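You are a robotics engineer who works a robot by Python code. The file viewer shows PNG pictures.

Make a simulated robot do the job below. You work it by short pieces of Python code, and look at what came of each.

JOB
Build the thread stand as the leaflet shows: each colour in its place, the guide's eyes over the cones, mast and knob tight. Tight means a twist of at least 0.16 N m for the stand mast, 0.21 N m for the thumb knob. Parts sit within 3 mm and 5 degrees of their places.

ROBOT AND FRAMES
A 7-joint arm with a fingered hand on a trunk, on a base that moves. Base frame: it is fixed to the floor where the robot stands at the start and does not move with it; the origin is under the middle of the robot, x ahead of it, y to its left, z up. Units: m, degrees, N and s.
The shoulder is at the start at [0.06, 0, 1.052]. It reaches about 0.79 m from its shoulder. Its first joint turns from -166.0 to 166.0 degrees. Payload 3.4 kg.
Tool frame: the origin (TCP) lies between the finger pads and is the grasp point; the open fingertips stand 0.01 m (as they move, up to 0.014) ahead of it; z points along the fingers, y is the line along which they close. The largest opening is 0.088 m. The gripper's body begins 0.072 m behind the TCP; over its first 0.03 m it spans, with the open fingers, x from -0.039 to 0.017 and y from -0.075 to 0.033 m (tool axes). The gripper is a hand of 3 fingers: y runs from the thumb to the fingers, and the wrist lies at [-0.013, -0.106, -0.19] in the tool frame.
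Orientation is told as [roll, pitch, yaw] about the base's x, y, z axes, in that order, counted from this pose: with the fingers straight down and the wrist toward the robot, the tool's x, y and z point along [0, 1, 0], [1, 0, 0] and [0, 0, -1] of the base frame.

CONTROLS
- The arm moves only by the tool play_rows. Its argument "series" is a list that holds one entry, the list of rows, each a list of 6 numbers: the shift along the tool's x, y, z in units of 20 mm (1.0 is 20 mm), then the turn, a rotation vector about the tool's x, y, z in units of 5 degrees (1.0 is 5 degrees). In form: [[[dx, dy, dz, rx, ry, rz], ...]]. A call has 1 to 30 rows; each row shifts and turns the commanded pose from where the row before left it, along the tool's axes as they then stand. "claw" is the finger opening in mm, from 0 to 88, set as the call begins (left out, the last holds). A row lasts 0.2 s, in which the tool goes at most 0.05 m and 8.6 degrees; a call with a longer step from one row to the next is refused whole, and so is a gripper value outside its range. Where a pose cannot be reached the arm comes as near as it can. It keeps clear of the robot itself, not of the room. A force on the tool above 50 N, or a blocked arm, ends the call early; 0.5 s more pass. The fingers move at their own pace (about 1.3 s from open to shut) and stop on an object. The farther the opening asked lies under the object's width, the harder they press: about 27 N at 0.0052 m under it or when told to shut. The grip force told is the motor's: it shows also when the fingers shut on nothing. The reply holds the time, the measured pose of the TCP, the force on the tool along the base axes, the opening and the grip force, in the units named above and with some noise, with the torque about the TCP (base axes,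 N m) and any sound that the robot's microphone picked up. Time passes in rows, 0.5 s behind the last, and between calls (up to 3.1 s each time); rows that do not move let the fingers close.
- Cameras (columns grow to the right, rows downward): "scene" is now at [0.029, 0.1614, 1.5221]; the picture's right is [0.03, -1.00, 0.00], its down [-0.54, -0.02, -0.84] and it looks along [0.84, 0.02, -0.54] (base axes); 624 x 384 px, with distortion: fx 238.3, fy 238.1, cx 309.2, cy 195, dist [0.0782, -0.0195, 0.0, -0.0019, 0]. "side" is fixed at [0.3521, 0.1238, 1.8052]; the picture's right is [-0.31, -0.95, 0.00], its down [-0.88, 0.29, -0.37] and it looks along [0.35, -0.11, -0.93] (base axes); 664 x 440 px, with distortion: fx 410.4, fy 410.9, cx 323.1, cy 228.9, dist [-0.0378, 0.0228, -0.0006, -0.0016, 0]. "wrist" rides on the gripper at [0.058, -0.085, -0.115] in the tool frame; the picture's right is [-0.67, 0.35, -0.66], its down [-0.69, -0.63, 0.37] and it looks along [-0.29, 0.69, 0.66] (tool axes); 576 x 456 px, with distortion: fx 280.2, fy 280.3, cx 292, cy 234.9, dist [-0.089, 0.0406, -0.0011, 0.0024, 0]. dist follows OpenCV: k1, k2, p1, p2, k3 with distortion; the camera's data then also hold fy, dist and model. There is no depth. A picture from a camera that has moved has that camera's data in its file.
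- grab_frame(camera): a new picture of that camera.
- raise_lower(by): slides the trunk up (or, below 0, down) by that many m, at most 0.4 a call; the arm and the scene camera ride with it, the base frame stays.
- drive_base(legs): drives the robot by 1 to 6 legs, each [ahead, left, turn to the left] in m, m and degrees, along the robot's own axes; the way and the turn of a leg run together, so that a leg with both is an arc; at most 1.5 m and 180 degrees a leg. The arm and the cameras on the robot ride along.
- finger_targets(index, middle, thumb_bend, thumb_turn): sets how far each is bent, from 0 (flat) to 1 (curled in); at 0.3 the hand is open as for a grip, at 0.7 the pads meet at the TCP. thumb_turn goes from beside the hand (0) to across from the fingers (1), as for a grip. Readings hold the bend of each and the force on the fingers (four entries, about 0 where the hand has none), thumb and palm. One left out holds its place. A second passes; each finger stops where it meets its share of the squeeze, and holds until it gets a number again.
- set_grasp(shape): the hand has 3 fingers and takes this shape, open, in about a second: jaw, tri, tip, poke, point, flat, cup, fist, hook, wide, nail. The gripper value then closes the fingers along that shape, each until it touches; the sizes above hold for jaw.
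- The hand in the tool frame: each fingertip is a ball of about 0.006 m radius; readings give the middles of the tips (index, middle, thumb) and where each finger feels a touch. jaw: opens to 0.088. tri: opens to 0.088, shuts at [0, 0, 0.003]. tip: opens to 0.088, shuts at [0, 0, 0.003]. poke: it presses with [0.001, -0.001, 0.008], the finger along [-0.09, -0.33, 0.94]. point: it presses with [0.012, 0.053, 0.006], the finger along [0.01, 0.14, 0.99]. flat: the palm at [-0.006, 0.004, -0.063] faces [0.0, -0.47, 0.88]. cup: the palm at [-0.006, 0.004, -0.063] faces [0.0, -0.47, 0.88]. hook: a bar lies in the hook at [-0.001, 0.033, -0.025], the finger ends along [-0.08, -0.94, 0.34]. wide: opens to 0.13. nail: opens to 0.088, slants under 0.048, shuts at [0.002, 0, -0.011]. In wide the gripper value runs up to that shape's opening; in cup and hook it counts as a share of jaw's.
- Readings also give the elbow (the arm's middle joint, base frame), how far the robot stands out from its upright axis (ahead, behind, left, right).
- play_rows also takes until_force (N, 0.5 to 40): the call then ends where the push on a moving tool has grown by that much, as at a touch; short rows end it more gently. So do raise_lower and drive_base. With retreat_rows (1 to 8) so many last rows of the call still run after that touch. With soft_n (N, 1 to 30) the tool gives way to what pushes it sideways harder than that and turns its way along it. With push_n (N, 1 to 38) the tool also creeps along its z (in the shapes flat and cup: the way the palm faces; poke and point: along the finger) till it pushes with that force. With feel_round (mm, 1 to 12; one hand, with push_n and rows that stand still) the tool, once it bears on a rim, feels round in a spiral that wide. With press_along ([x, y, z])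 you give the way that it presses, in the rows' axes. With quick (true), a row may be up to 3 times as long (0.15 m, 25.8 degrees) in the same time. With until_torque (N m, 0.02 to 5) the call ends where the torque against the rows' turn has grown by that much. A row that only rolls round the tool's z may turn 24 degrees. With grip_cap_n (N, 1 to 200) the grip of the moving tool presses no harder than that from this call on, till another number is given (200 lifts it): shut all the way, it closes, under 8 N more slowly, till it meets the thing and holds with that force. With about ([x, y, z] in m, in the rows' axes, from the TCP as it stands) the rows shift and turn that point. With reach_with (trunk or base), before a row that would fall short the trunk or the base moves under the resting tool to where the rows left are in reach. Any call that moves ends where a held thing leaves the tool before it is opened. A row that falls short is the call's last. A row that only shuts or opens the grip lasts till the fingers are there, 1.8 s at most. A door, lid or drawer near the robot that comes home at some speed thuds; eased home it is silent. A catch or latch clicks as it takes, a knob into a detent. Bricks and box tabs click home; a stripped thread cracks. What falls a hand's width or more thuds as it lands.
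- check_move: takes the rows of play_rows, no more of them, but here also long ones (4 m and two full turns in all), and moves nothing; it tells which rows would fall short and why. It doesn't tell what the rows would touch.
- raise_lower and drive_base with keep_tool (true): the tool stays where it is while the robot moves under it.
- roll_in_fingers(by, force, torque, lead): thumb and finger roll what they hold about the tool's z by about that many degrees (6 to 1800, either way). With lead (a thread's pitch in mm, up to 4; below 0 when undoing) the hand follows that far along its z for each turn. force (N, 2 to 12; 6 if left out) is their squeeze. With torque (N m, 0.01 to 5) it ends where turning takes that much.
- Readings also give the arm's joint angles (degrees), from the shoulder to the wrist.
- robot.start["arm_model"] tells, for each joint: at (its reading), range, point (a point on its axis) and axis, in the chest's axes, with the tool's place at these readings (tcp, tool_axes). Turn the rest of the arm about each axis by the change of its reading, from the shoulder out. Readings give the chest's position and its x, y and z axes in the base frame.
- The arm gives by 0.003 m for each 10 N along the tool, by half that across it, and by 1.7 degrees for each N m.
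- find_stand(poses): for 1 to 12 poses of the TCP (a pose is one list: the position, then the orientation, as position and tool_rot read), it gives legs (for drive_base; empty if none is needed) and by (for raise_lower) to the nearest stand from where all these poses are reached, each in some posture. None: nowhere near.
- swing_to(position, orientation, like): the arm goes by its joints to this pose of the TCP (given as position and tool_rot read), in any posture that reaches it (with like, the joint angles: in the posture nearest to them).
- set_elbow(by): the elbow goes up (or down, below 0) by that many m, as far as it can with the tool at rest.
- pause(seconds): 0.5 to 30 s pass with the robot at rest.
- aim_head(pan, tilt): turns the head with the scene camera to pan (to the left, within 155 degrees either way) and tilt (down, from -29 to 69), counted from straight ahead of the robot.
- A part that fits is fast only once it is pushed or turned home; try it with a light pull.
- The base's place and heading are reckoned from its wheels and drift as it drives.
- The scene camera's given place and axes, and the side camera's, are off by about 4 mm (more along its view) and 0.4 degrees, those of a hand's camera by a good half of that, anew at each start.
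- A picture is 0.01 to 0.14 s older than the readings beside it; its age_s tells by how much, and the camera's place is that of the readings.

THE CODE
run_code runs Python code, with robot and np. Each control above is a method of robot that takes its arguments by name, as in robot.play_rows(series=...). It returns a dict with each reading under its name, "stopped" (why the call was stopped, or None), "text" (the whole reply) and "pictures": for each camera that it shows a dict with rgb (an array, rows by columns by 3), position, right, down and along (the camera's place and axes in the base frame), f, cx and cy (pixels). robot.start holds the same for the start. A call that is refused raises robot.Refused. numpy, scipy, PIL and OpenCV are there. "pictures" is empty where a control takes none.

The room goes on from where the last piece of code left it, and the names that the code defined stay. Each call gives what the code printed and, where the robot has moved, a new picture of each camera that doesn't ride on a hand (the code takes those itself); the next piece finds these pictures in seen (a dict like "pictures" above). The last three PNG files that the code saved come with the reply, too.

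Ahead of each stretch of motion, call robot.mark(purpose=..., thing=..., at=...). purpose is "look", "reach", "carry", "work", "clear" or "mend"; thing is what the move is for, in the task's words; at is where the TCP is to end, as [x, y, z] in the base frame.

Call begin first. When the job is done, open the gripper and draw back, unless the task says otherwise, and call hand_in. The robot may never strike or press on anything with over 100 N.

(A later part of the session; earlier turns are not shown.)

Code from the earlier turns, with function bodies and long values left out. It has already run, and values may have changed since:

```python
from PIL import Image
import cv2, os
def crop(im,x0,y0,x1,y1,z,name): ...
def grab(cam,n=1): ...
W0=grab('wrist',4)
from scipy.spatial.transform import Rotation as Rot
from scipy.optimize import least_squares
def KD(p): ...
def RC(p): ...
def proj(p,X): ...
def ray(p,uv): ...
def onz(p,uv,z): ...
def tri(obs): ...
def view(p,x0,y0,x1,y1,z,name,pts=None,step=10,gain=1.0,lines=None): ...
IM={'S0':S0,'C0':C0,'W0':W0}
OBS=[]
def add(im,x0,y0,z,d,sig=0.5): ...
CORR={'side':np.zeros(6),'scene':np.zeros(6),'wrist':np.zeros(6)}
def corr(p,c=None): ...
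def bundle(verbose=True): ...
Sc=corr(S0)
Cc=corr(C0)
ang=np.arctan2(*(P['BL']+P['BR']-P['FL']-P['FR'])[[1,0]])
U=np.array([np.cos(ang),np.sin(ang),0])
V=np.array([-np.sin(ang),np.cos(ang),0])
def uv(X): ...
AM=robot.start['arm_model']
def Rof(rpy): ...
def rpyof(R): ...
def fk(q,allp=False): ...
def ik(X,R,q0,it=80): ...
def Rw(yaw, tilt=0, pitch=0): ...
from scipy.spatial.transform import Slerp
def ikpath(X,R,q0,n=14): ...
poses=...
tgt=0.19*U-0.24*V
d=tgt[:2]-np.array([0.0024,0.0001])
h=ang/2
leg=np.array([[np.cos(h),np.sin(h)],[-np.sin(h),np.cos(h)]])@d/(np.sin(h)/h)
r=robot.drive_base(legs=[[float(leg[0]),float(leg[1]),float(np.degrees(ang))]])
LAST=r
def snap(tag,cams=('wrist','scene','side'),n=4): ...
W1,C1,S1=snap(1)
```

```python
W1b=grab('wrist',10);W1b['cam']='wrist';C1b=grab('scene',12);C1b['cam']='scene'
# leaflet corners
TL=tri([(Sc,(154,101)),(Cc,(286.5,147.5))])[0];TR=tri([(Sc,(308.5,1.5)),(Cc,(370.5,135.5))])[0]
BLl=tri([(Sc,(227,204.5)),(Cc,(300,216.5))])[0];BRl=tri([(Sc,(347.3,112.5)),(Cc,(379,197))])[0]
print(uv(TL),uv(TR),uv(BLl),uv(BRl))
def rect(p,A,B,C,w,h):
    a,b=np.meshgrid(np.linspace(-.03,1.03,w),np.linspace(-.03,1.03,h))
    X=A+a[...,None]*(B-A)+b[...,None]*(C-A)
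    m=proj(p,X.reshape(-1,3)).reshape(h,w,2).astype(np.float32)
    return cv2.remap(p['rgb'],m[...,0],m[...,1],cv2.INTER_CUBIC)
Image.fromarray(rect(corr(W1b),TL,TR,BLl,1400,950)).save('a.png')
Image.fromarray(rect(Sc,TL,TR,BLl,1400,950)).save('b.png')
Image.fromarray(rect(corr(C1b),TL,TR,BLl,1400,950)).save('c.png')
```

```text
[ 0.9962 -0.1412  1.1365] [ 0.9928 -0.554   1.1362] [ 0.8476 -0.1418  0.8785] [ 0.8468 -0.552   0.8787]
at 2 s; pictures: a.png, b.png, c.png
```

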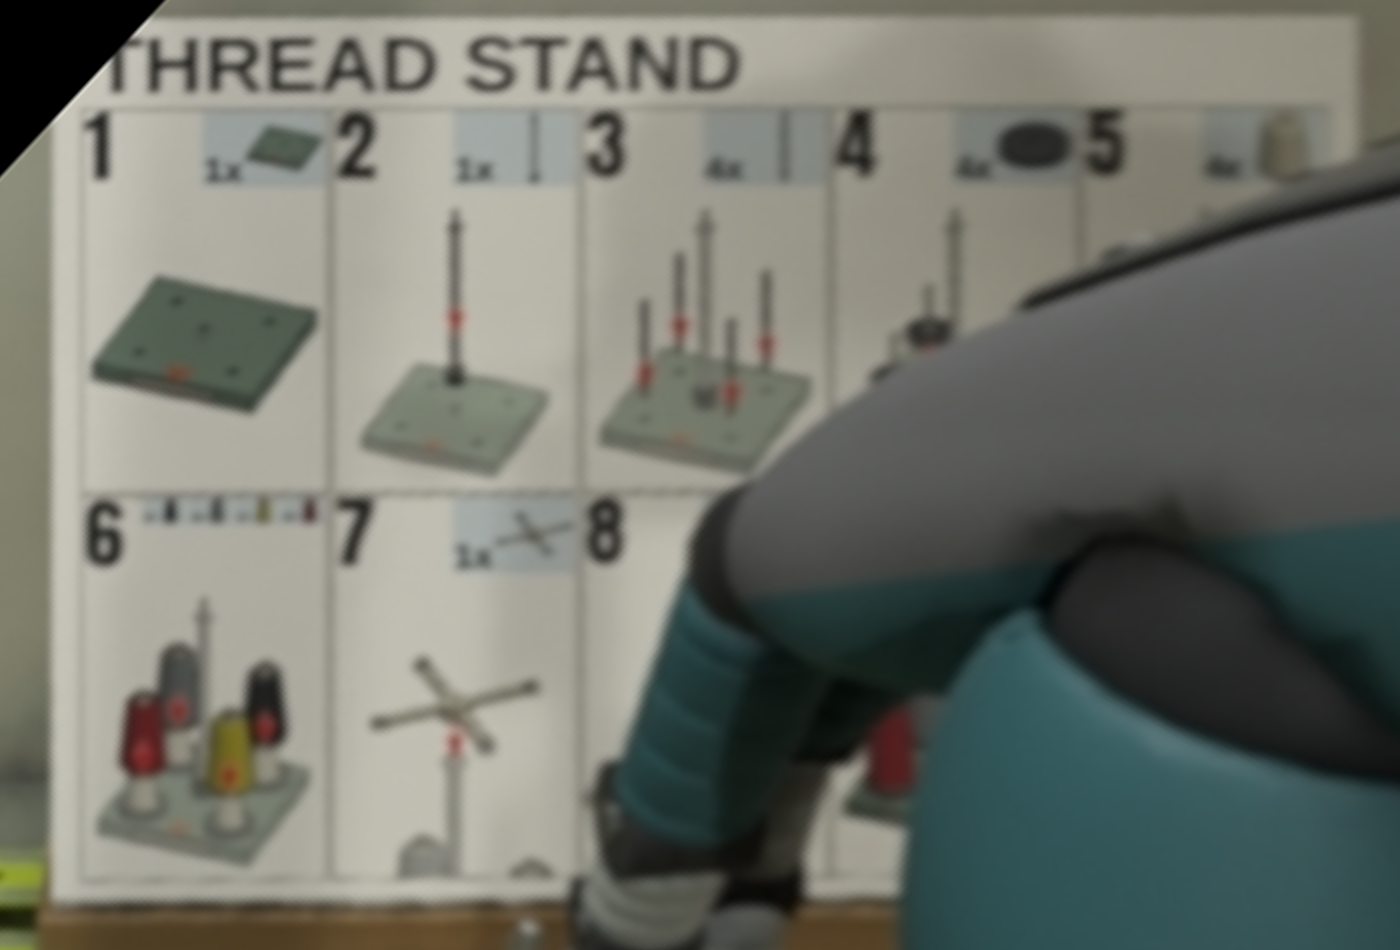

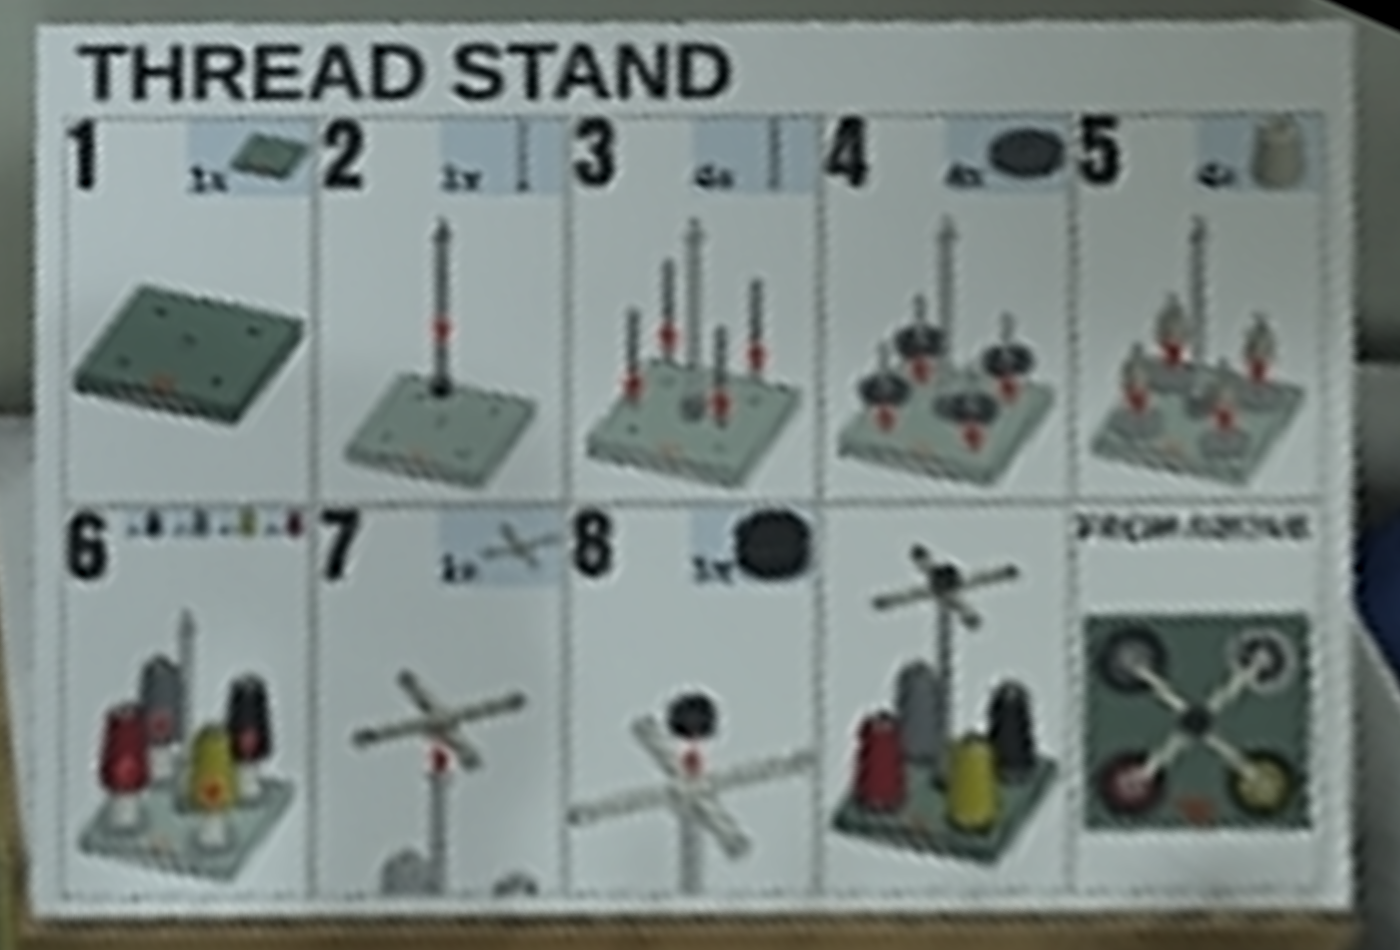

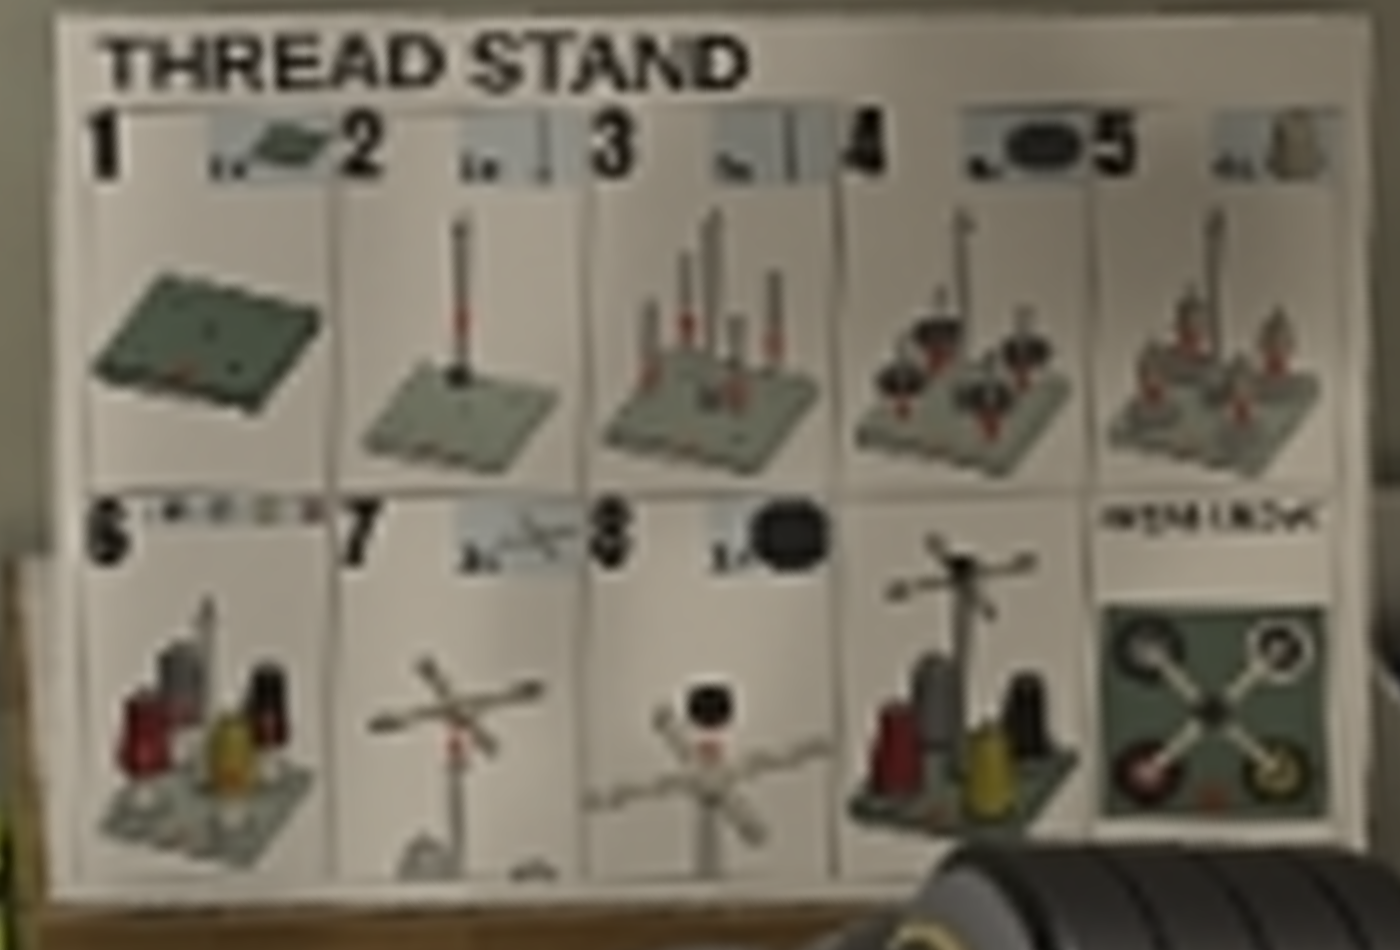

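```python
add('W1',0,90,4.5,dict(BL=(614,222),FL=(276,405),FR=(642,720),BR=(888,489),aL=(355,552),aF=(345,659),aR=(481,658),tFL=(664,1074),tBL=(1141,490),cBL=(612,72),cBR=(1046,511),cFR=(657,941)))
add('W1',210,190,4.5,dict(hA=(267,114),hB=(107,298),p1=(404,91),dA=(319,291),dC=(246,612),black=(195,479),red=(600,892),hD=(633,842),dD=(511,1006)))
add('C1',235,225,5.5,dict(BL=(401,288),BR=(575,295),FL=(392,455),FR=(590,464),g0=(166,351),gL=(99,271),gB=(271,280),gR=(241,442),gF=(49,434),hA=(715,204),hC=(959,520),dC=(917,435),p1=(759,171),aF=(493,522),aL=(460,483),aR=(525,486),cBL=(341,236),cBR=(634,241),cFL=(314,525),cFR=(671,540),tFL=(719,602),tBL=(656,194)))
def blob(p,uv0,rad,sign=-1):
    g=p['rgb'].astype(float).mean(2);u=np.array(uv0,float)
    yy,xx=np.mgrid[:g.shape[0],:g.shape[1]]
    for _ in range(4):
        d=np.hypot(xx-u[0],yy-u[1]);ring=(d>rad)&(d<rad+1.5);bg=np.median(g[ring])
        w=np.clip(sign*(g-bg),0,None)*(d<=rad);w=np.clip(w-0.2*w.max(),0,None)
        u=np.array([(w*xx).sum(),(w*yy).sum()])/w.sum()
    return u
for i,o in enumerate(OBS):
    if o[1] in('BL','BR','FL','FR'):
        n=blob(IM[o[0]],o[2],{'W1':8,'W0':6}.get(o[0],4));OBS[i]=(o[0],o[1],n,0.15)
    elif o[1][0] in 'cta' : OBS[i]=(o[0],o[1],o[2],1.0)
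DRIFT=np.zeros(3)
for k in IM: IM[k]['old']=(k in('S0','C0','W0')) or IM[k]['cam']=='side'
def corr(p,c=None,dr=None):
    if c is None: c=CORR[p['cam']]
    if dr is None: dr=DRIFT
    q=dict(p); R=RC(p)
    pos=np.array(p['position'])+R.T@c[:3]
    R2=Rot.from_rotvec(c[3:]).as_matrix()@R
    if p.get('old',p['cam']=='side'):
        Rz=Rot.from_rotvec([0,0,dr[2]]).as_matrix();c0=np.array([.27,-.14,0])
        pos=Rz@(pos-c0)+c0+[dr[0],dr[1],0];R2=R2@Rz.T
    q['position']=pos;q['right'],q['down'],q['along']=R2
    return q
def bundle(verbose=True,show=None):
    global DRIFT
    names=sorted({o[1] for o in OBS if sum(1 for x in OBS if x[1]==o[1])>1})
    X0=np.array([tri([(corr(IM[o[0]]),o[2]) for o in OBS if o[1]==n])[0] for n in names])
    cams=['side','scene','wrist']
    sg={'side':[.003,.003,.005]+[np.radians(.35)]*3,'scene':[.003,.003,.005]+[np.radians(.35)]*3,'wrist':[.0017,.0017,.0028]+[np.radians(.2)]*3}
    byim={k:[o for o in OBS if o[0]==k and o[1] in names] for k in IM};byim={k:v for k,v in byim.items() if v}
    ks=list(byim);nk=len(ks);o0=21+6*nk
    idx={k:[names.index(o[1]) for o in v] for k,v in byim.items()}
    ob={k:np.array([o[2] for o in v]) for k,v in byim.items()};ss={k:np.array([o[3] for o in v])[:,None] for k,v in byim.items()}
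    def f(x):
        r=[];X=x[o0:].reshape(-1,3)
        for j,k in enumerate(ks):
            i=cams.index(IM[k]['cam']);e=x[21+6*j:27+6*j];q=corr(IM[k],x[6*i:6*i+6]+e,x[18:21])
            r.append(((proj(q,X[idx[k]])-ob[k])/ss[k]).ravel())
            r.append(e/(np.array([.0003]*3+[np.radians(.05)]*3)*(0.05 if i==0 else 1)))
        for i,c in enumerate(cams): r.append(x[6*i:6*i+6]/sg[c])
        r.append(x[18:21]/[.01,.01,.02])
        return np.concatenate(r)
    s=least_squares(f,np.r_[CORR['side'],CORR['scene'],CORR['wrist'],DRIFT,np.zeros(6*nk),X0.ravel()],loss='soft_l1',x_scale=0.001,f_scale=2)
    for i,c in enumerate(cams): CORR[c]=s.x[6*i:6*i+6]
    DRIFT=s.x[18:21]
    P=dict(zip(names,s.x[o0:].reshape(-1,3)))
    if verbose:
        print('rms',np.sqrt(np.mean(s.fun**2)),'drift',DRIFT[:2]*1000,np.degrees(DRIFT[2]))
        for c in cams: print(c,CORR[c][:3]*1000,np.degrees(CORR[c][3:]))
        for n in names:
            if show is None or n in show: print(n,uv(P[n]),' '.join('%s(%.1f,%.1f)'%(o[0],*(proj(corr(IM[o[0]]),P[n])[0]-o[2])) for o in OBS if o[1]==n))
    return P
P=bundle()
```

```text
rms 0.31277723254752315 drift [ 8.2638 -2.026 ] -0.062489740886478296
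side [ 0.7704  1.0264 -1.7824] [ 0.0649  0.0428 -0.0588]
scene [ 0.9918  1.4376 -2.9318] [ 0.3512 -0.2052  0.4926]
wrist [ 0.0654 -1.0833  1.2251] [-0.1449 -0.0307 -0.2188]
BL [ 0.7514 -0.0609  0.8335] S0(0.0,0.0) C0(0.1,0.0) W0(0.0,-0.1) W1(0.0,0.0) C1(-0.1,-0.0)
BR [ 0.7513 -0.1694  0.8335] S0(0.0,-0.1) C0(0.1,-0.0) W0(0.1,-0.1) W1(-0.1,0.0) C1(-0.1,0.0)
FL [ 0.6431 -0.0609  0.8332] S0(0.1,0.1) C0(-0.0,0.1) W0(0.1,-0.1) W1(-0.0,-0.1) C1(-0.0,0.0)
FR [ 0.6432 -0.1694  0.8327] S0(-0.0,0.0) C0(0.1,-0.1) W0(-0.0,-0.2) W1(-0.1,0.1) C1(-0.0,-0.0)
aF [ 0.6082 -0.1156  0.8341] S0(0.3,0.1) W0(-0.0,-0.2) W1(0.0,-0.0) C1(-0.1,0.1)
aL [ 0.6283 -0.0979  0.8339] S0(-0.4,0.3) W0(0.3,-0.1) W1(-0.0,0.1) C1(-0.2,0.1)
aR [ 0.6286 -0.1332  0.8332] S0(-0.1,-0.5) W0(0.2,0.1) W1(-0.3,-0.1) C1(-0.2,0.1)
black [ 0.6385 -0.2788  0.9242] S0(0.1,0.0) C0(0.1,0.2) W0(0.0,-0.2) W1(-0.0,0.1)
cBL [ 0.7909 -0.022   0.8346] S0(-0.2,-0.5) C0(0.1,-0.3) W0(0.1,-0.3) W1(-0.6,0.4) C1(0.3,-0.5)
cBR [ 0.7913 -0.2098  0.8335] S0(0.0,-0.6) C0(0.4,-0.0) W0(0.1,-0.4) W1(-0.2,0.1) C1(-0.3,0.7)
cFL [ 0.6018 -0.0221  0.835 ] S0(-0.1,-0.1) C0(0.2,-0.2) W0(0.0,-0.2) C1(-0.0,0.3)
cFR [ 0.6023 -0.2082  0.8354] S0(-0.1,-0.3) C0(0.2,-0.0) W0(0.2,0.0) W1(-0.3,-0.2) C1(0.1,0.2)
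dA [ 0.7941 -0.3252  0.8247] S0(-0.3,0.1) C0(-0.0,0.0) W0(0.3,-0.1) W1(-0.1,0.2)
dB [ 0.7981 -0.4323  0.8258] S0(-0.0,0.0) C0(-0.0,0.0) W0(0.1,-0.1)
dC [ 0.676  -0.357   0.8242] S0(0.0,0.0) C0(0.1,0.2) W0(0.1,-0.2) W1(-0.0,0.1) C1(-0.2,-0.1)
dD [ 0.6267 -0.5079  0.8251] S0(-0.1,0.0) C0(0.4,-0.0) W1(-0.2,0.1)
g0 [0.7087 0.0776 0.8241] S0(-0.0,-0.2) C0(0.2,-0.1) W0(-0.1,-0.2) C1(0.0,0.1)
gB [0.7611 0.0221 0.8247] S0(0.1,-0.2) C0(0.2,0.2) W0(-0.0,-0.2) C1(-0.3,-0.0)
gF [0.6544 0.1326 0.8249] S0(-0.0,-0.0) C0(0.1,-0.1) C1(-0.1,0.1)
gL [0.7628 0.1307 0.8259] S0(-0.0,0.0) C0(0.1,-0.1) C1(-0.0,0.1)
gR [0.653  0.0241 0.8242] S0(-0.0,-0.1) C0(0.1,0.1) W0(0.0,-0.2) C1(0.1,0.2)
grey [ 0.8017 -0.5114  0.9239] S0(0.1,-0.0) C0(0.1,0.1) W0(0.0,-0.2)
hA [ 0.8086 -0.2629  0.8552] S0(-0.1,0.1) C0(0.3,0.1) W0(-0.2,-0.5) W1(0.0,0.3) C1(0.1,-0.0)
hB [ 0.7066 -0.2548  0.8557] S0(-0.1,0.2) C0(0.2,0.0) W0(0.0,-0.1) W1(0.0,0.1)
hC [ 0.6114 -0.3528  0.8545] S0(-0.0,0.1) C0(0.1,0.0) W0(0.1,-0.0) C1(-0.1,-0.2)
hD [ 0.6846 -0.513   0.8562] S0(-0.0,0.0) C0(0.1,0.2) W1(-0.1,0.1)
msh [ 0.7423 -0.5043  1.0791] S0(-0.1,0.1) C0(-0.1,-0.3) W0(0.2,0.0)
mtop [ 0.7414 -0.5026  1.1074] S0(0.5,0.0) C0(0.3,-0.1) W0(-0.2,-0.5)
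p1 [ 0.7441 -0.2624  0.9569] S0(-0.2,-0.3) C0(0.1,0.0) W0(0.3,-0.7) W1(-0.4,0.7) C1(-0.2,-0.2)
p2 [ 0.7418 -0.3106  0.9584] S0(-0.1,-0.1) C0(0.0,0.5) W0(0.2,-0.2)
p3 [ 0.7425 -0.3609  0.9582] S0(-0.3,0.0) C0(0.3,0.3) W0(0.2,-0.1)
p4 [ 0.7432 -0.4111  0.9558] S0(-0.0,-0.0) C0(0.2,0.2) W0(0.1,-0.2)
red [ 0.6228 -0.4275  0.9269] S0(0.0,0.1) C0(0.3,-0.0) W1(-0.2,0.0)
tBL [ 0.8495 -0.2324  0.8161] S0(0.3,-0.5) W0(0.2,-0.3) W1(-0.4,0.2) C1(-0.4,0.0)
tFL [ 0.5856 -0.2331  0.8123] S0(0.1,0.1) C0(-0.3,0.4) W0(0.0,-0.5) W1(-0.0,0.2) C1(0.1,0.0)
yellow [ 0.6972 -0.4498  0.9261] S0(-0.1,0.0) C0(0.0,0.0) W0(0.1,-0.1)
at 2 s; pictures: none, as the robot has not moved
```

```python
RW=np.array([U,V,[0,0,1.]]).T   # work frame -> base
def B(x): return RW@np.array(x,float)
def RB(yaw,tilt=0,pitch=0): return RW@Rw(yaw,tilt,pitch)
def meas(r=None):
    r=r or LAST
    return np.array(r['position'],float),Rof(r['tool_rot'])
CMD=[*meas()]
def brief(r):
    x,R=meas(r)
    print('t',r['clock'],'uv',uv(x),'rot',rpyof(RW.T@R).round(1),'F',(RW.T@np.array(r['ft_force'])).round(1),'T',(RW.T@np.array(r['ft_torque'])).round(3),'w',r['gripper_width'],'gf',r['gripper_force'],'ff',r['finger forces'],'q',r['joint angles'],'stopped:',r['stopped'])
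    known=('clock','position','tool_rot','ft_force','ft_torque','gripper_width','gripper_force','shape','bend','finger forces','fingertips','joint angles','elbow','trunk travel','robot x','stands out','chest','head pan')
    for l in r['text'].split('\n'):
        if not l.startswith(known): print('   |',l)
def torows(poses,start=None):
    x,R=start or CMD;rows=[]
    for x2,R2 in poses:
        rows.append([float(a) for a in np.r_[R.T@(x2-x)/0.02,np.degrees(Rot.from_matrix(R.T@R2).as_rotvec())/5]]);x,R=x2,R2
    return rows
def path(wps,v=0.035,w=7.5,blend=0.03,start=None,ease=True):
    """flowing path through waypoints [(x,R)], corners rounded; v m and w degrees a row at most"""
    K=[tuple(start or CMD)]+list(wps)
    L=[max(np.linalg.norm(b[0]-a[0]),np.degrees(Rot.from_matrix(a[1].T@b[1]).magnitude())*v/w,1e-6) for a,b in zip(K,K[1:])]
    s=np.r_[0,np.cumsum(L)];sl=Slerp(s,Rot.from_matrix([k[1] for k in K]));X=np.array([k[0] for k in K])
    def at(t):
        t=min(max(t,0),s[-1]);return np.array([np.interp(t,s,X[:,i]) for i in range(3)]),sl(t)
    def sm(t):
        b=min(blend,t,s[-1]-t)
        if b<1e-5: x,r=at(t);return x,r.as_matrix()
        o=[at(t+d) for d in np.linspace(-b,b,9)]
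        return np.mean([a[0] for a in o],0),Rot.concatenate([a[1] for a in o]).mean().as_matrix()
    n=max(1,int(np.ceil(s[-1]/v+(1.2 if ease else 0))))
    wt=np.ones(n)
    if ease and n>=3: wt[0]=0.5;wt[-1]=0.35
    ts=np.cumsum(wt)/wt.sum()*s[-1]
    return [sm(t) for t in ts]
def play(poses,quiet=False,**kw):
    global LAST
    rows=torows(poses)
    r=robot.play_rows(series=[rows],**kw);LAST=r
    if r['stopped'] or any(k in kw for k in('push_n','soft_n')): CMD[:]=meas(r)
    else: CMD[:]=poses[-1]
    if not quiet: brief(r)
    return r
def chk(poses,start=None):
    print(len(poses),robot.check_move(series=[torows(poses,start)])['text'])
robot.mark(purpose='reach',thing='stand mast',at=B([.742,-.504,1.058]).round(3).tolist())
LAST=robot.set_grasp(shape='tip');print(LAST['text'])
W2,C2,S2=snap(2)
view(W2,150,130,576,456,2.6,'a.png',step=20)
```

```text
clock: 3.1
position: [0.6293, 0.0157, 1.0412]
tool_rot: [-0.1, -0.1, 24.3]
ft_force: [0.5, 0.4, 0.0]
ft_torque: [-0.02, 0.02, -0.02]
gripper_width: 0.0864
gripper_force: 0.0
shape: tip
bend: [0.31, 0.9, 0.3, 0.97]
finger forces: [0.1, 0.0, 0.0, 0.0, 0.0, 0.1]
fingertips: [[0.0001, 0.048, 0.0022], [-0.007, -0.003, -0.0348], [0.0006, -0.05, 0.0012]]
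joint angles: [-5.1, -26.0, -8.1, 135.0, -2.7, 33.8, -1.6]
elbow: [0.2565, -0.1609, 1.3016]
trunk travel left (down, up): [-0.525, 0.065]
robot x, y, heading: [0.2687, -0.1405, 24.1]
stands out: [0.443, 0.269, 0.277, 0.26]
chest position: [0.2727, -0.1391, 1.0519]
chest axes: [[0.9105, 0.4134, 0.0007], [-0.4134, 0.9105, -0.0005], [-0.0009, 0.0002, 1.0]]
head pan, tilt: [1.7, 33.0]
at 3 s; pictures: scene, side, a.png
```

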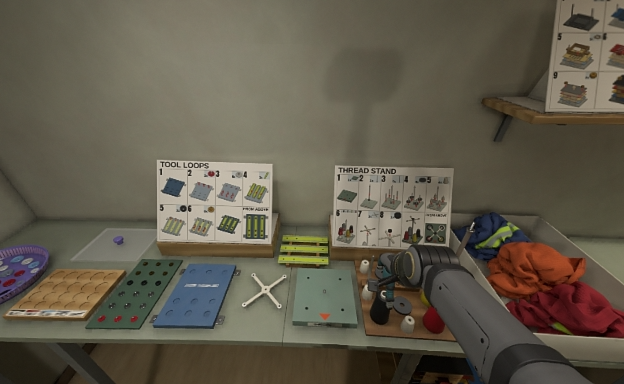

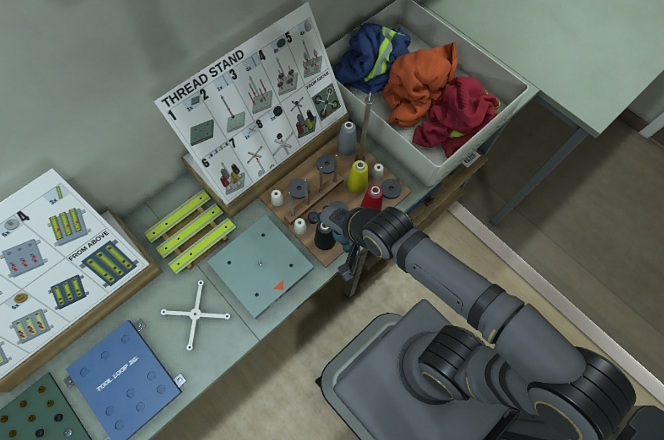

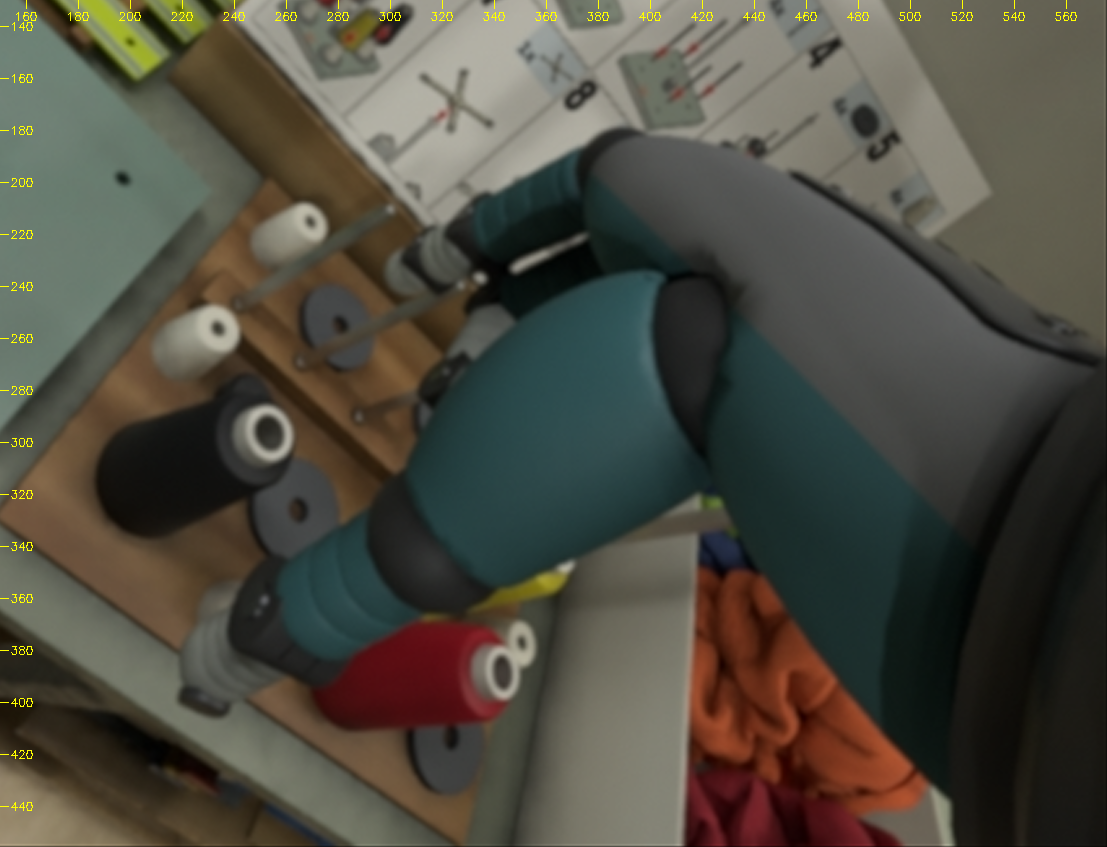

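```python
CMD[:]=meas()
ps=path([(B([.675,-.41,1.15]),RB(-12)),(B([.7420,-.5038,1.135]),RB(-20))],blend=0.05)
chk(ps)
robot.mark(purpose='reach',thing='stand mast',at=B([.742,-.504,1.078]).round(3).tolist())
play(ps,claw=40)
W3,C3,S3=snap(3)
view(W3,0,0,576,456,2,'a.png',step=20)
view(W3,120,240,330,400,5.5,'b.png',gain=1.3)
```

```text
11 every row is in reach
fingertips at the last pose, as now bent (base frame): [[0.932, -0.151, 1.133], [0.882, -0.162, 1.17], [0.834, -0.158, 1.134]]
t 6.0 uv [ 0.7447 -0.5022  1.1355] rot [ -0.2   0.1 -20. ] F [-0.3 -0.5 -0.2] T [-0.004 -0.009 -0.01 ] w 0.0408 gf 0.1 ff [0.1, 0.0, 0.0, 0.0, 0.0, 0.0] q [14.0, 29.8, -30.4, 58.2, 27.9, 60.7, -22.4] stopped: None
   | joints allow a turn about the tool's z of: [70.0, -40.0]
at 6 s; pictures: scene, side, a.png, b.png
```

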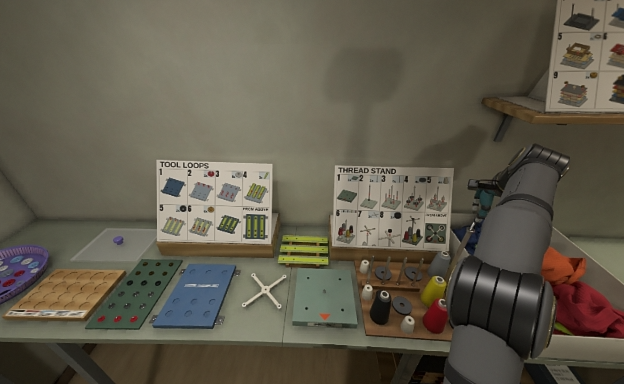

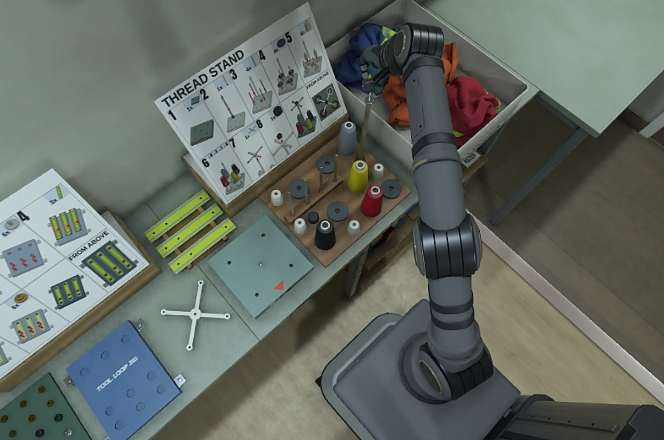

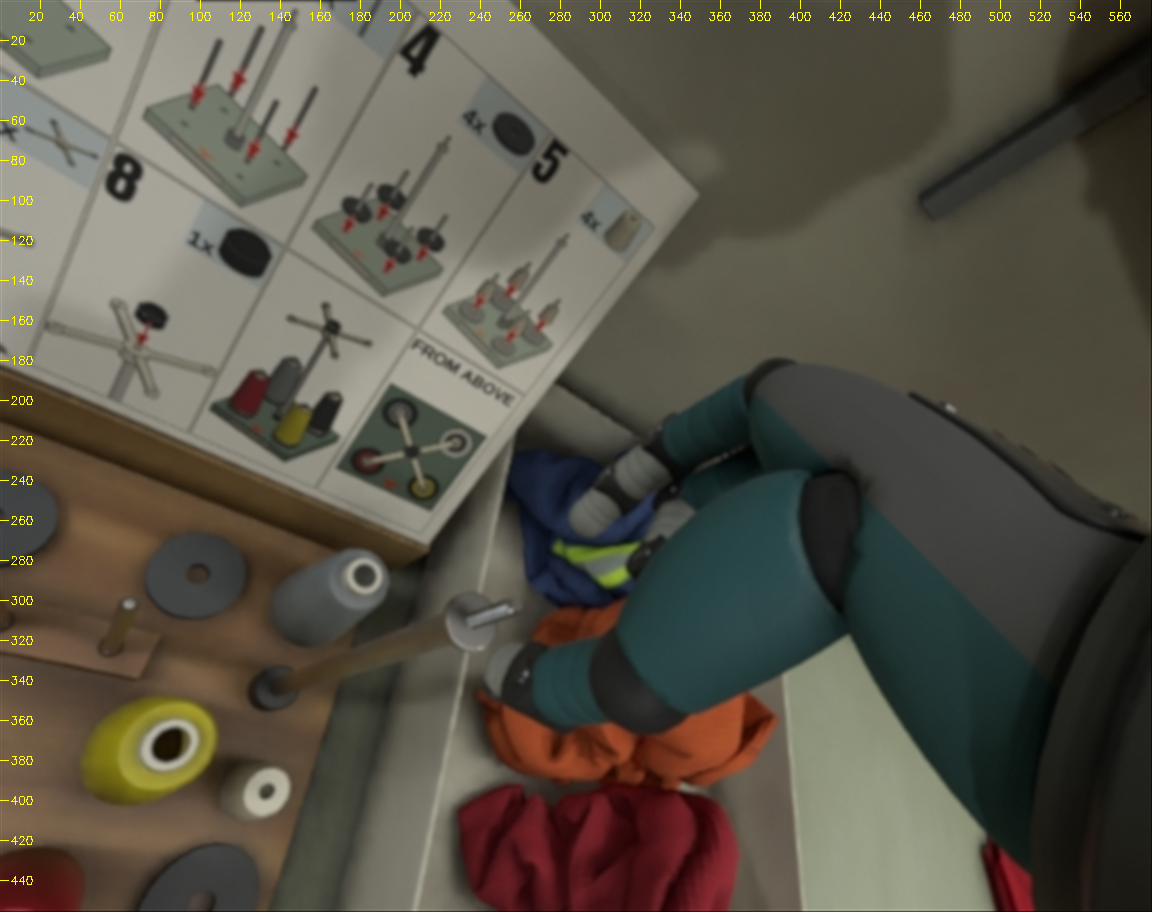

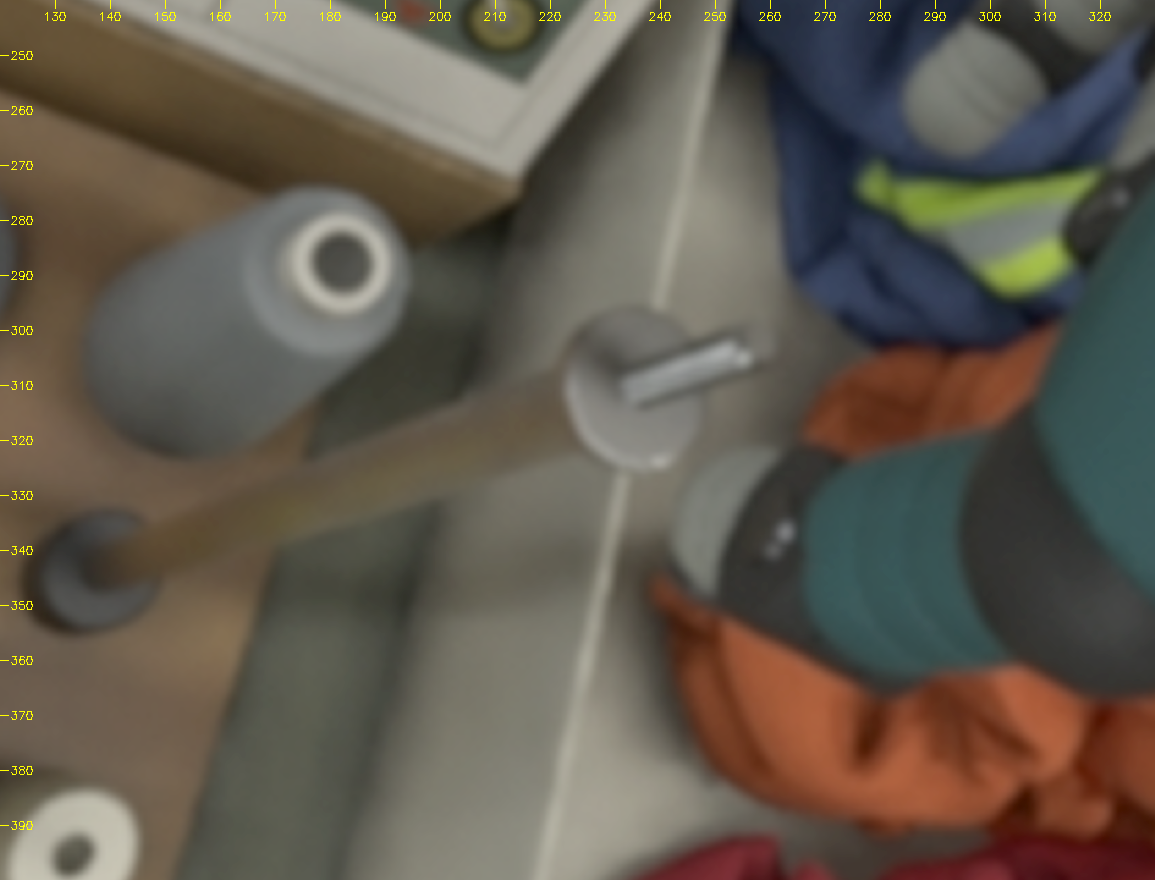

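```python
def wrist_tool(p):
    # tool pose from wrist camera data
    Rt=RC(p).T@RCT; return np.array(p['position'])-Rt@CT,Rt
x,R=meas(robot.start);w=robot.start['pictures']['wrist']
x,R=np.array(robot.start['position']),Rof(robot.start['tool_rot'])
CT=R.T@(w['position']-x);RCT=RC(w)@R
print(CT,RCT)
for k in('W0','W1','W2','W3'):
    x,R=wrist_tool(IM[k]);print(k,uv(x),rpyof(RW.T@R))
print(LAST['text'])
view(W3,0,220,210,456,4.8,'a.png',gain=1.3)
view(W0,425,110,475,150,20,'b.png',gain=1.3)
view(C3,345,240,460,345,9,'c.png',gain=1.3)
```

```text
[ 0.0584 -0.0856 -0.1144] [[-0.6711  0.3472 -0.655 ]
 [-0.684  -0.6307  0.3665]
 [-0.2858  0.694   0.6608]]
W0 [ 0.3505 -0.1646  1.0409] [ -0.      0.    -24.212]
W1 [ 0.5809 -0.2429  1.0413] [-0.0833 -0.1302  0.4082]
W2 [ 0.5811 -0.243   1.0412] [-0.0763 -0.1215  0.3789]
W3 [ 0.7464 -0.5048  1.1354] [ -0.0656   0.0302 -19.6588]
clock: 6.0
position: [0.8852, -0.1526, 1.1355]
tool_rot: [-0.2, 0.1, 4.2]
ft_force: [-0.1, -0.6, -0.2]
ft_torque: [0.0, -0.01, -0.01]
gripper_width: 0.0408
gripper_force: 0.1
shape: tip
bend: [0.51, 0.93, 0.52, 1.0]
finger forces: [0.1, 0.0, 0.0, 0.0, 0.0, 0.0]
fingertips: [[0.0, 0.0259, 0.0029], [-0.0069, -0.0032, -0.0386], [-0.0007, -0.0274, 0.0028]]
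joint angles: [14.0, 29.8, -30.4, 58.2, 27.9, 60.7, -22.4]
elbow: [0.4858, -0.1, 1.2612]
joints allow a turn about the tool's z of: [70.0, -40.0]
trunk travel left (down, up): [-0.525, 0.065]
robot x, y, heading: [0.2688, -0.1405, 24.1]
stands out: [0.596, 0.269, 0.277, 0.307]
chest position: [0.2738, -0.1381, 1.0514]
chest axes: [[0.9105, 0.4134, 0.0001], [-0.4134, 0.9105, -0.0002], [-0.0002, 0.0001, 1.0]]
head pan, tilt: [1.7, 33.0]
at 6 s; pictures: a.png, b.png, c.png
```

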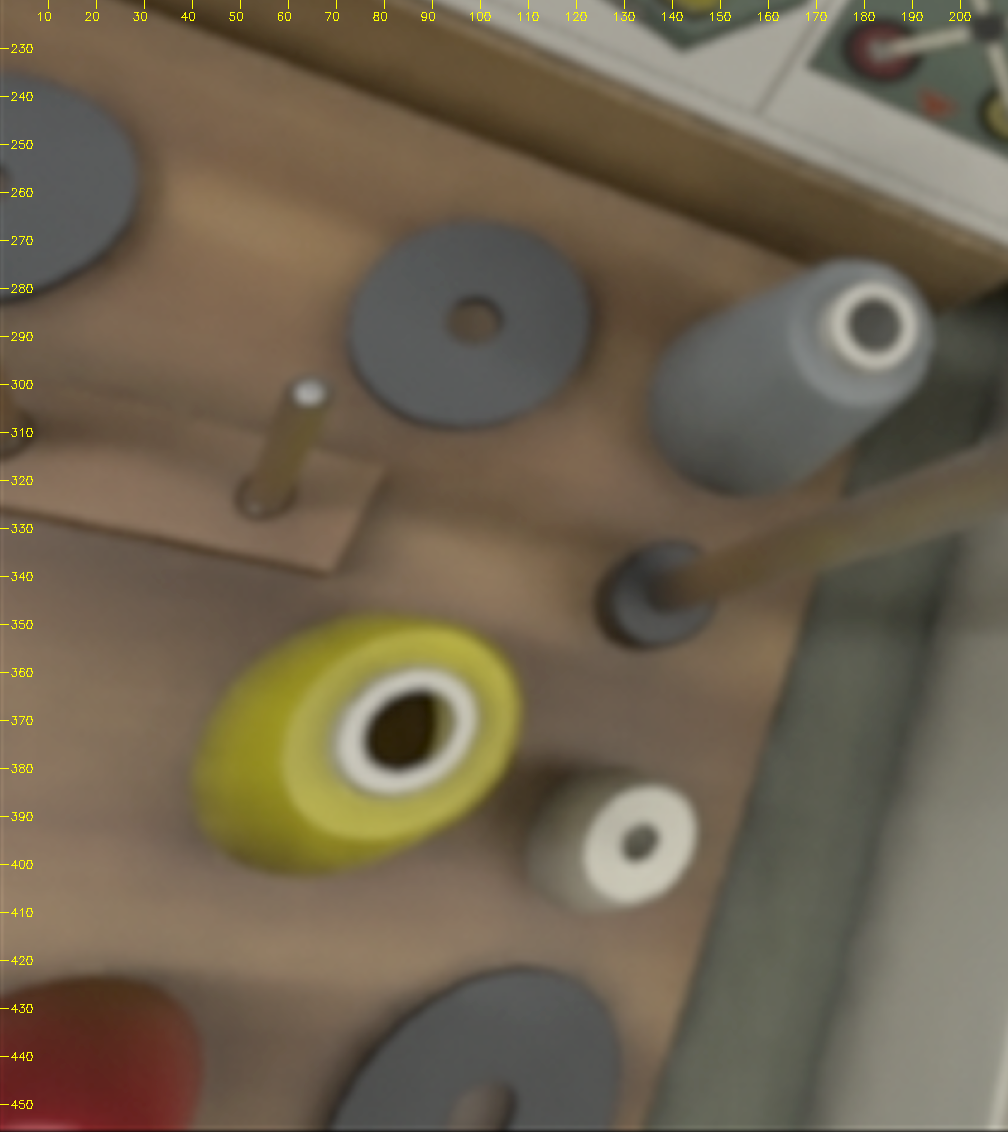

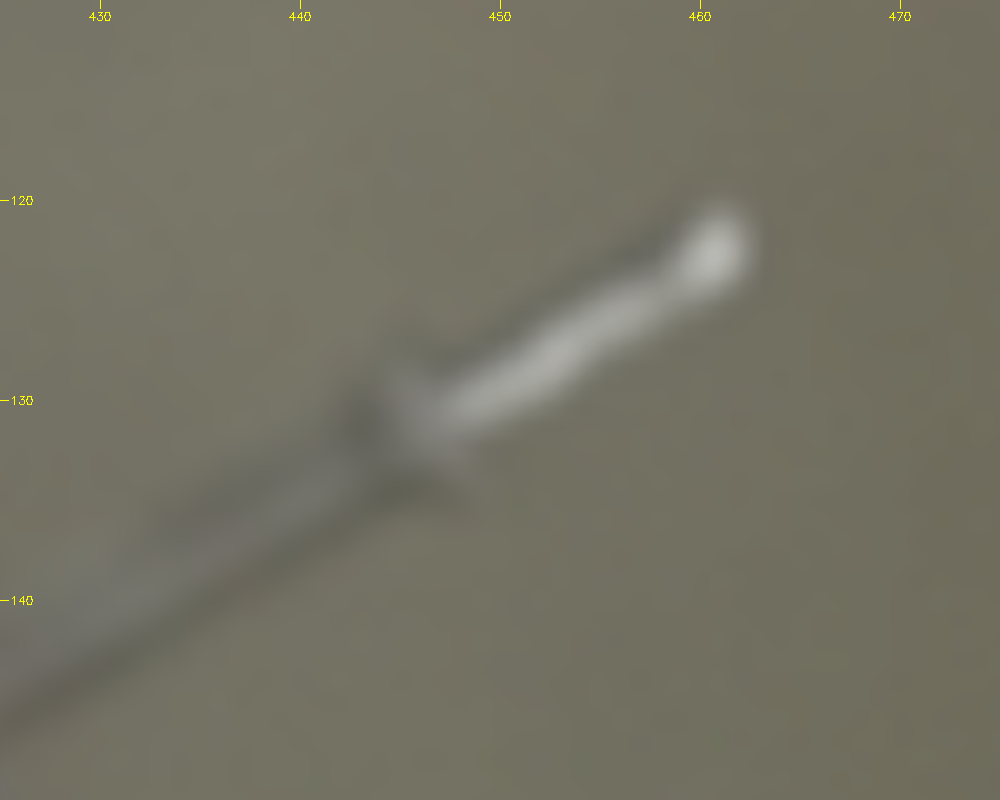

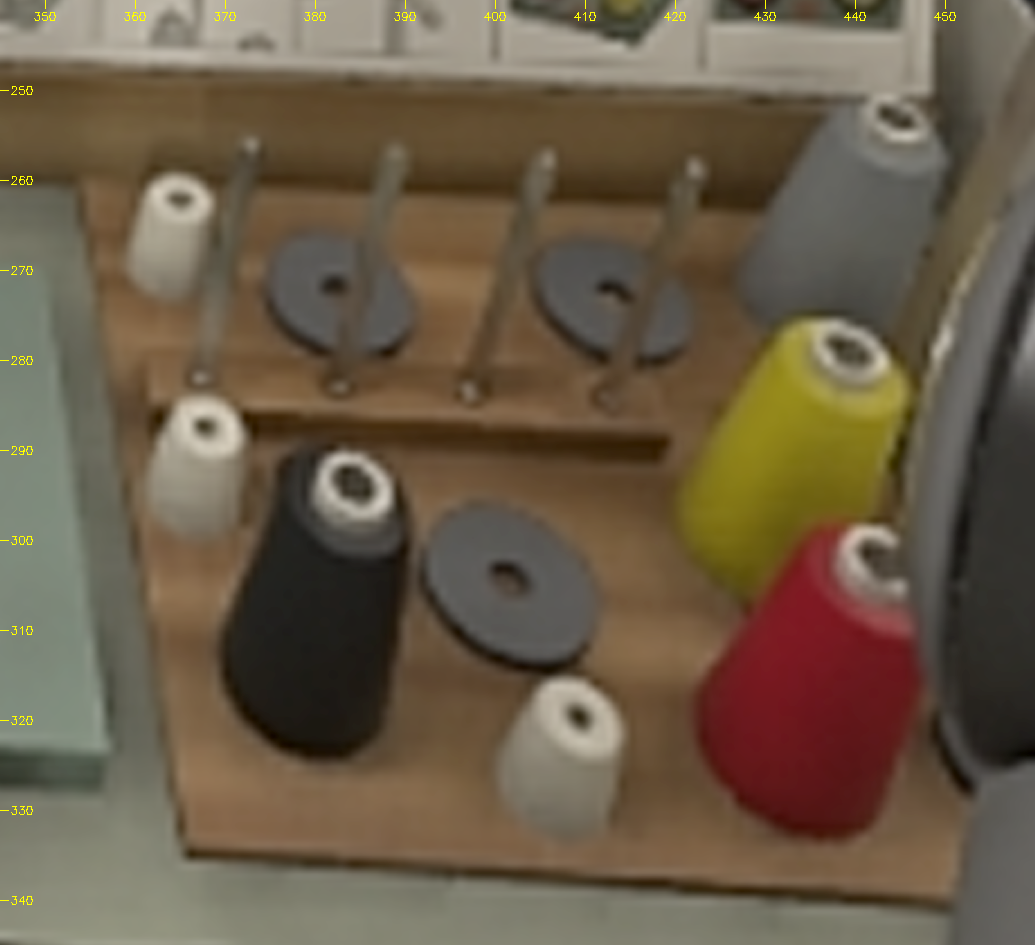

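```python
for i in range(3):
    p=grab('wrist');x,R=wrist_tool(p);print(uv(x),rpyof(RW.T@R),p['age_s'])
print(robot.check_move(series=[[[0,0,0,0,0,0]]])['text'])
r=robot.pause(seconds=0.5);brief(r);print(r['chest position'],r['chest axes'],r['robot x, y, heading'])
p=grab('wrist');x,R=wrist_tool(p);print(uv(x),rpyof(RW.T@R),p['age_s'])
for rr in (robot.start,r):
    x,R=fk(rr['joint angles']);A=np.array(rr['chest axes']).T;print('fk',uv(A@x+rr['chest position']),rpyof(RW.T@A@R))
add('W3',120,240,5.5,dict(grey=(341,263),msh=(634,386),mtop=(740,352)))
add('W3',0,220,4.8,dict(dB=(474,320),p4=(309,391),yellow=(407,732),hD=(640,843)))
add('C3',345,240,9,dict(hA=(180,199),hB=(205,426),hC=(579,717),black=(353,484),yellow=(848,351),grey=(896,119),dA=(336,287),dB=(617,294),dC=(509,577),p1=(252,144),p2=(397,150),p3=(547,157),p4=(696,166)))
for k in('W3','C3'):
    print(k,[(o[1],(proj(corr(IM[k]),P[o[1]])[0]-o[2]).round(1).tolist()) for o in OBS if o[0]==k])
```

```text
[ 0.7464 -0.5048  1.1354] [ -0.0656   0.0302 -19.6588] 0.03
[ 0.7464 -0.5048  1.1354] [ -0.0656   0.0302 -19.6588] 0.03
[ 0.7464 -0.5048  1.1354] [ -0.0656   0.0302 -19.6588] 0.03
every row is in reach
fingertips at the last pose, as now bent (base frame): [[0.91, -0.153, 1.132], [0.882, -0.162, 1.174], [0.857, -0.157, 1.132]]
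t 6.5 uv [ 0.7445 -0.5022  1.1354] rot [  0.   -0.1 -19.7] F [ 0.7 -0.7  0.1] T [ 0.049  0.011 -0.05 ] w 0.0408 gf 0.1 ff [0.0, 0.0, 0.0, 0.0, 0.1, 0.0] q [14.0, 29.6, -30.3, 58.5, 27.9, 60.4, -22.5] stopped: None
   | mean force: [-0.13, 0.05, -0.54]
[0.2738, -0.1381, 1.0514] [[0.9105, 0.4134, 0.0001], [-0.4134, 0.9105, -0.0002], [-0.0002, 0.0001, 1.0]] [0.2688, -0.1405, 24.1]
[ 0.7462 -0.5048  1.1353] [ -0.005   -0.0766 -19.624 ] 0.04
fk [ 0.351  -0.1662  1.0424] [ -0.0406  -0.1211 -24.1584]
fk [ 0.7462 -0.5041  1.1347] [  0.0053  -0.0696 -19.8657]
W3 [('grey', [-3.5, 2.0]), ('msh', [-8.4, 4.4]), ('mtop', [-7.1, 3.0]), ('dB', [-5.7, 2.1]), ('p4', [-6.4, 3.3]), ('yellow', [-7.2, 2.7]), ('hD', [-6.2, 2.9])]
C3 [('hA', [0.0, -0.1]), ('hB', [0.1, -0.1]), ('hC', [-0.1, -0.2]), ('black', [0.1, -0.0]), ('yellow', [-0.1, -0.5]), ('grey', [0.0, -0.2]), ('dA', [0.0, 0.1]), ('dB', [-0.5, -0.3]), ('dC', [-0.0, -0.0]), ('p1', [-0.3, -0.0]), ('p2', [-0.3, 0.2]), ('p3', [-0.2, 0.1]), ('p4', [-0.1, 0.2])]
at 7 s; pictures: scene, side
```

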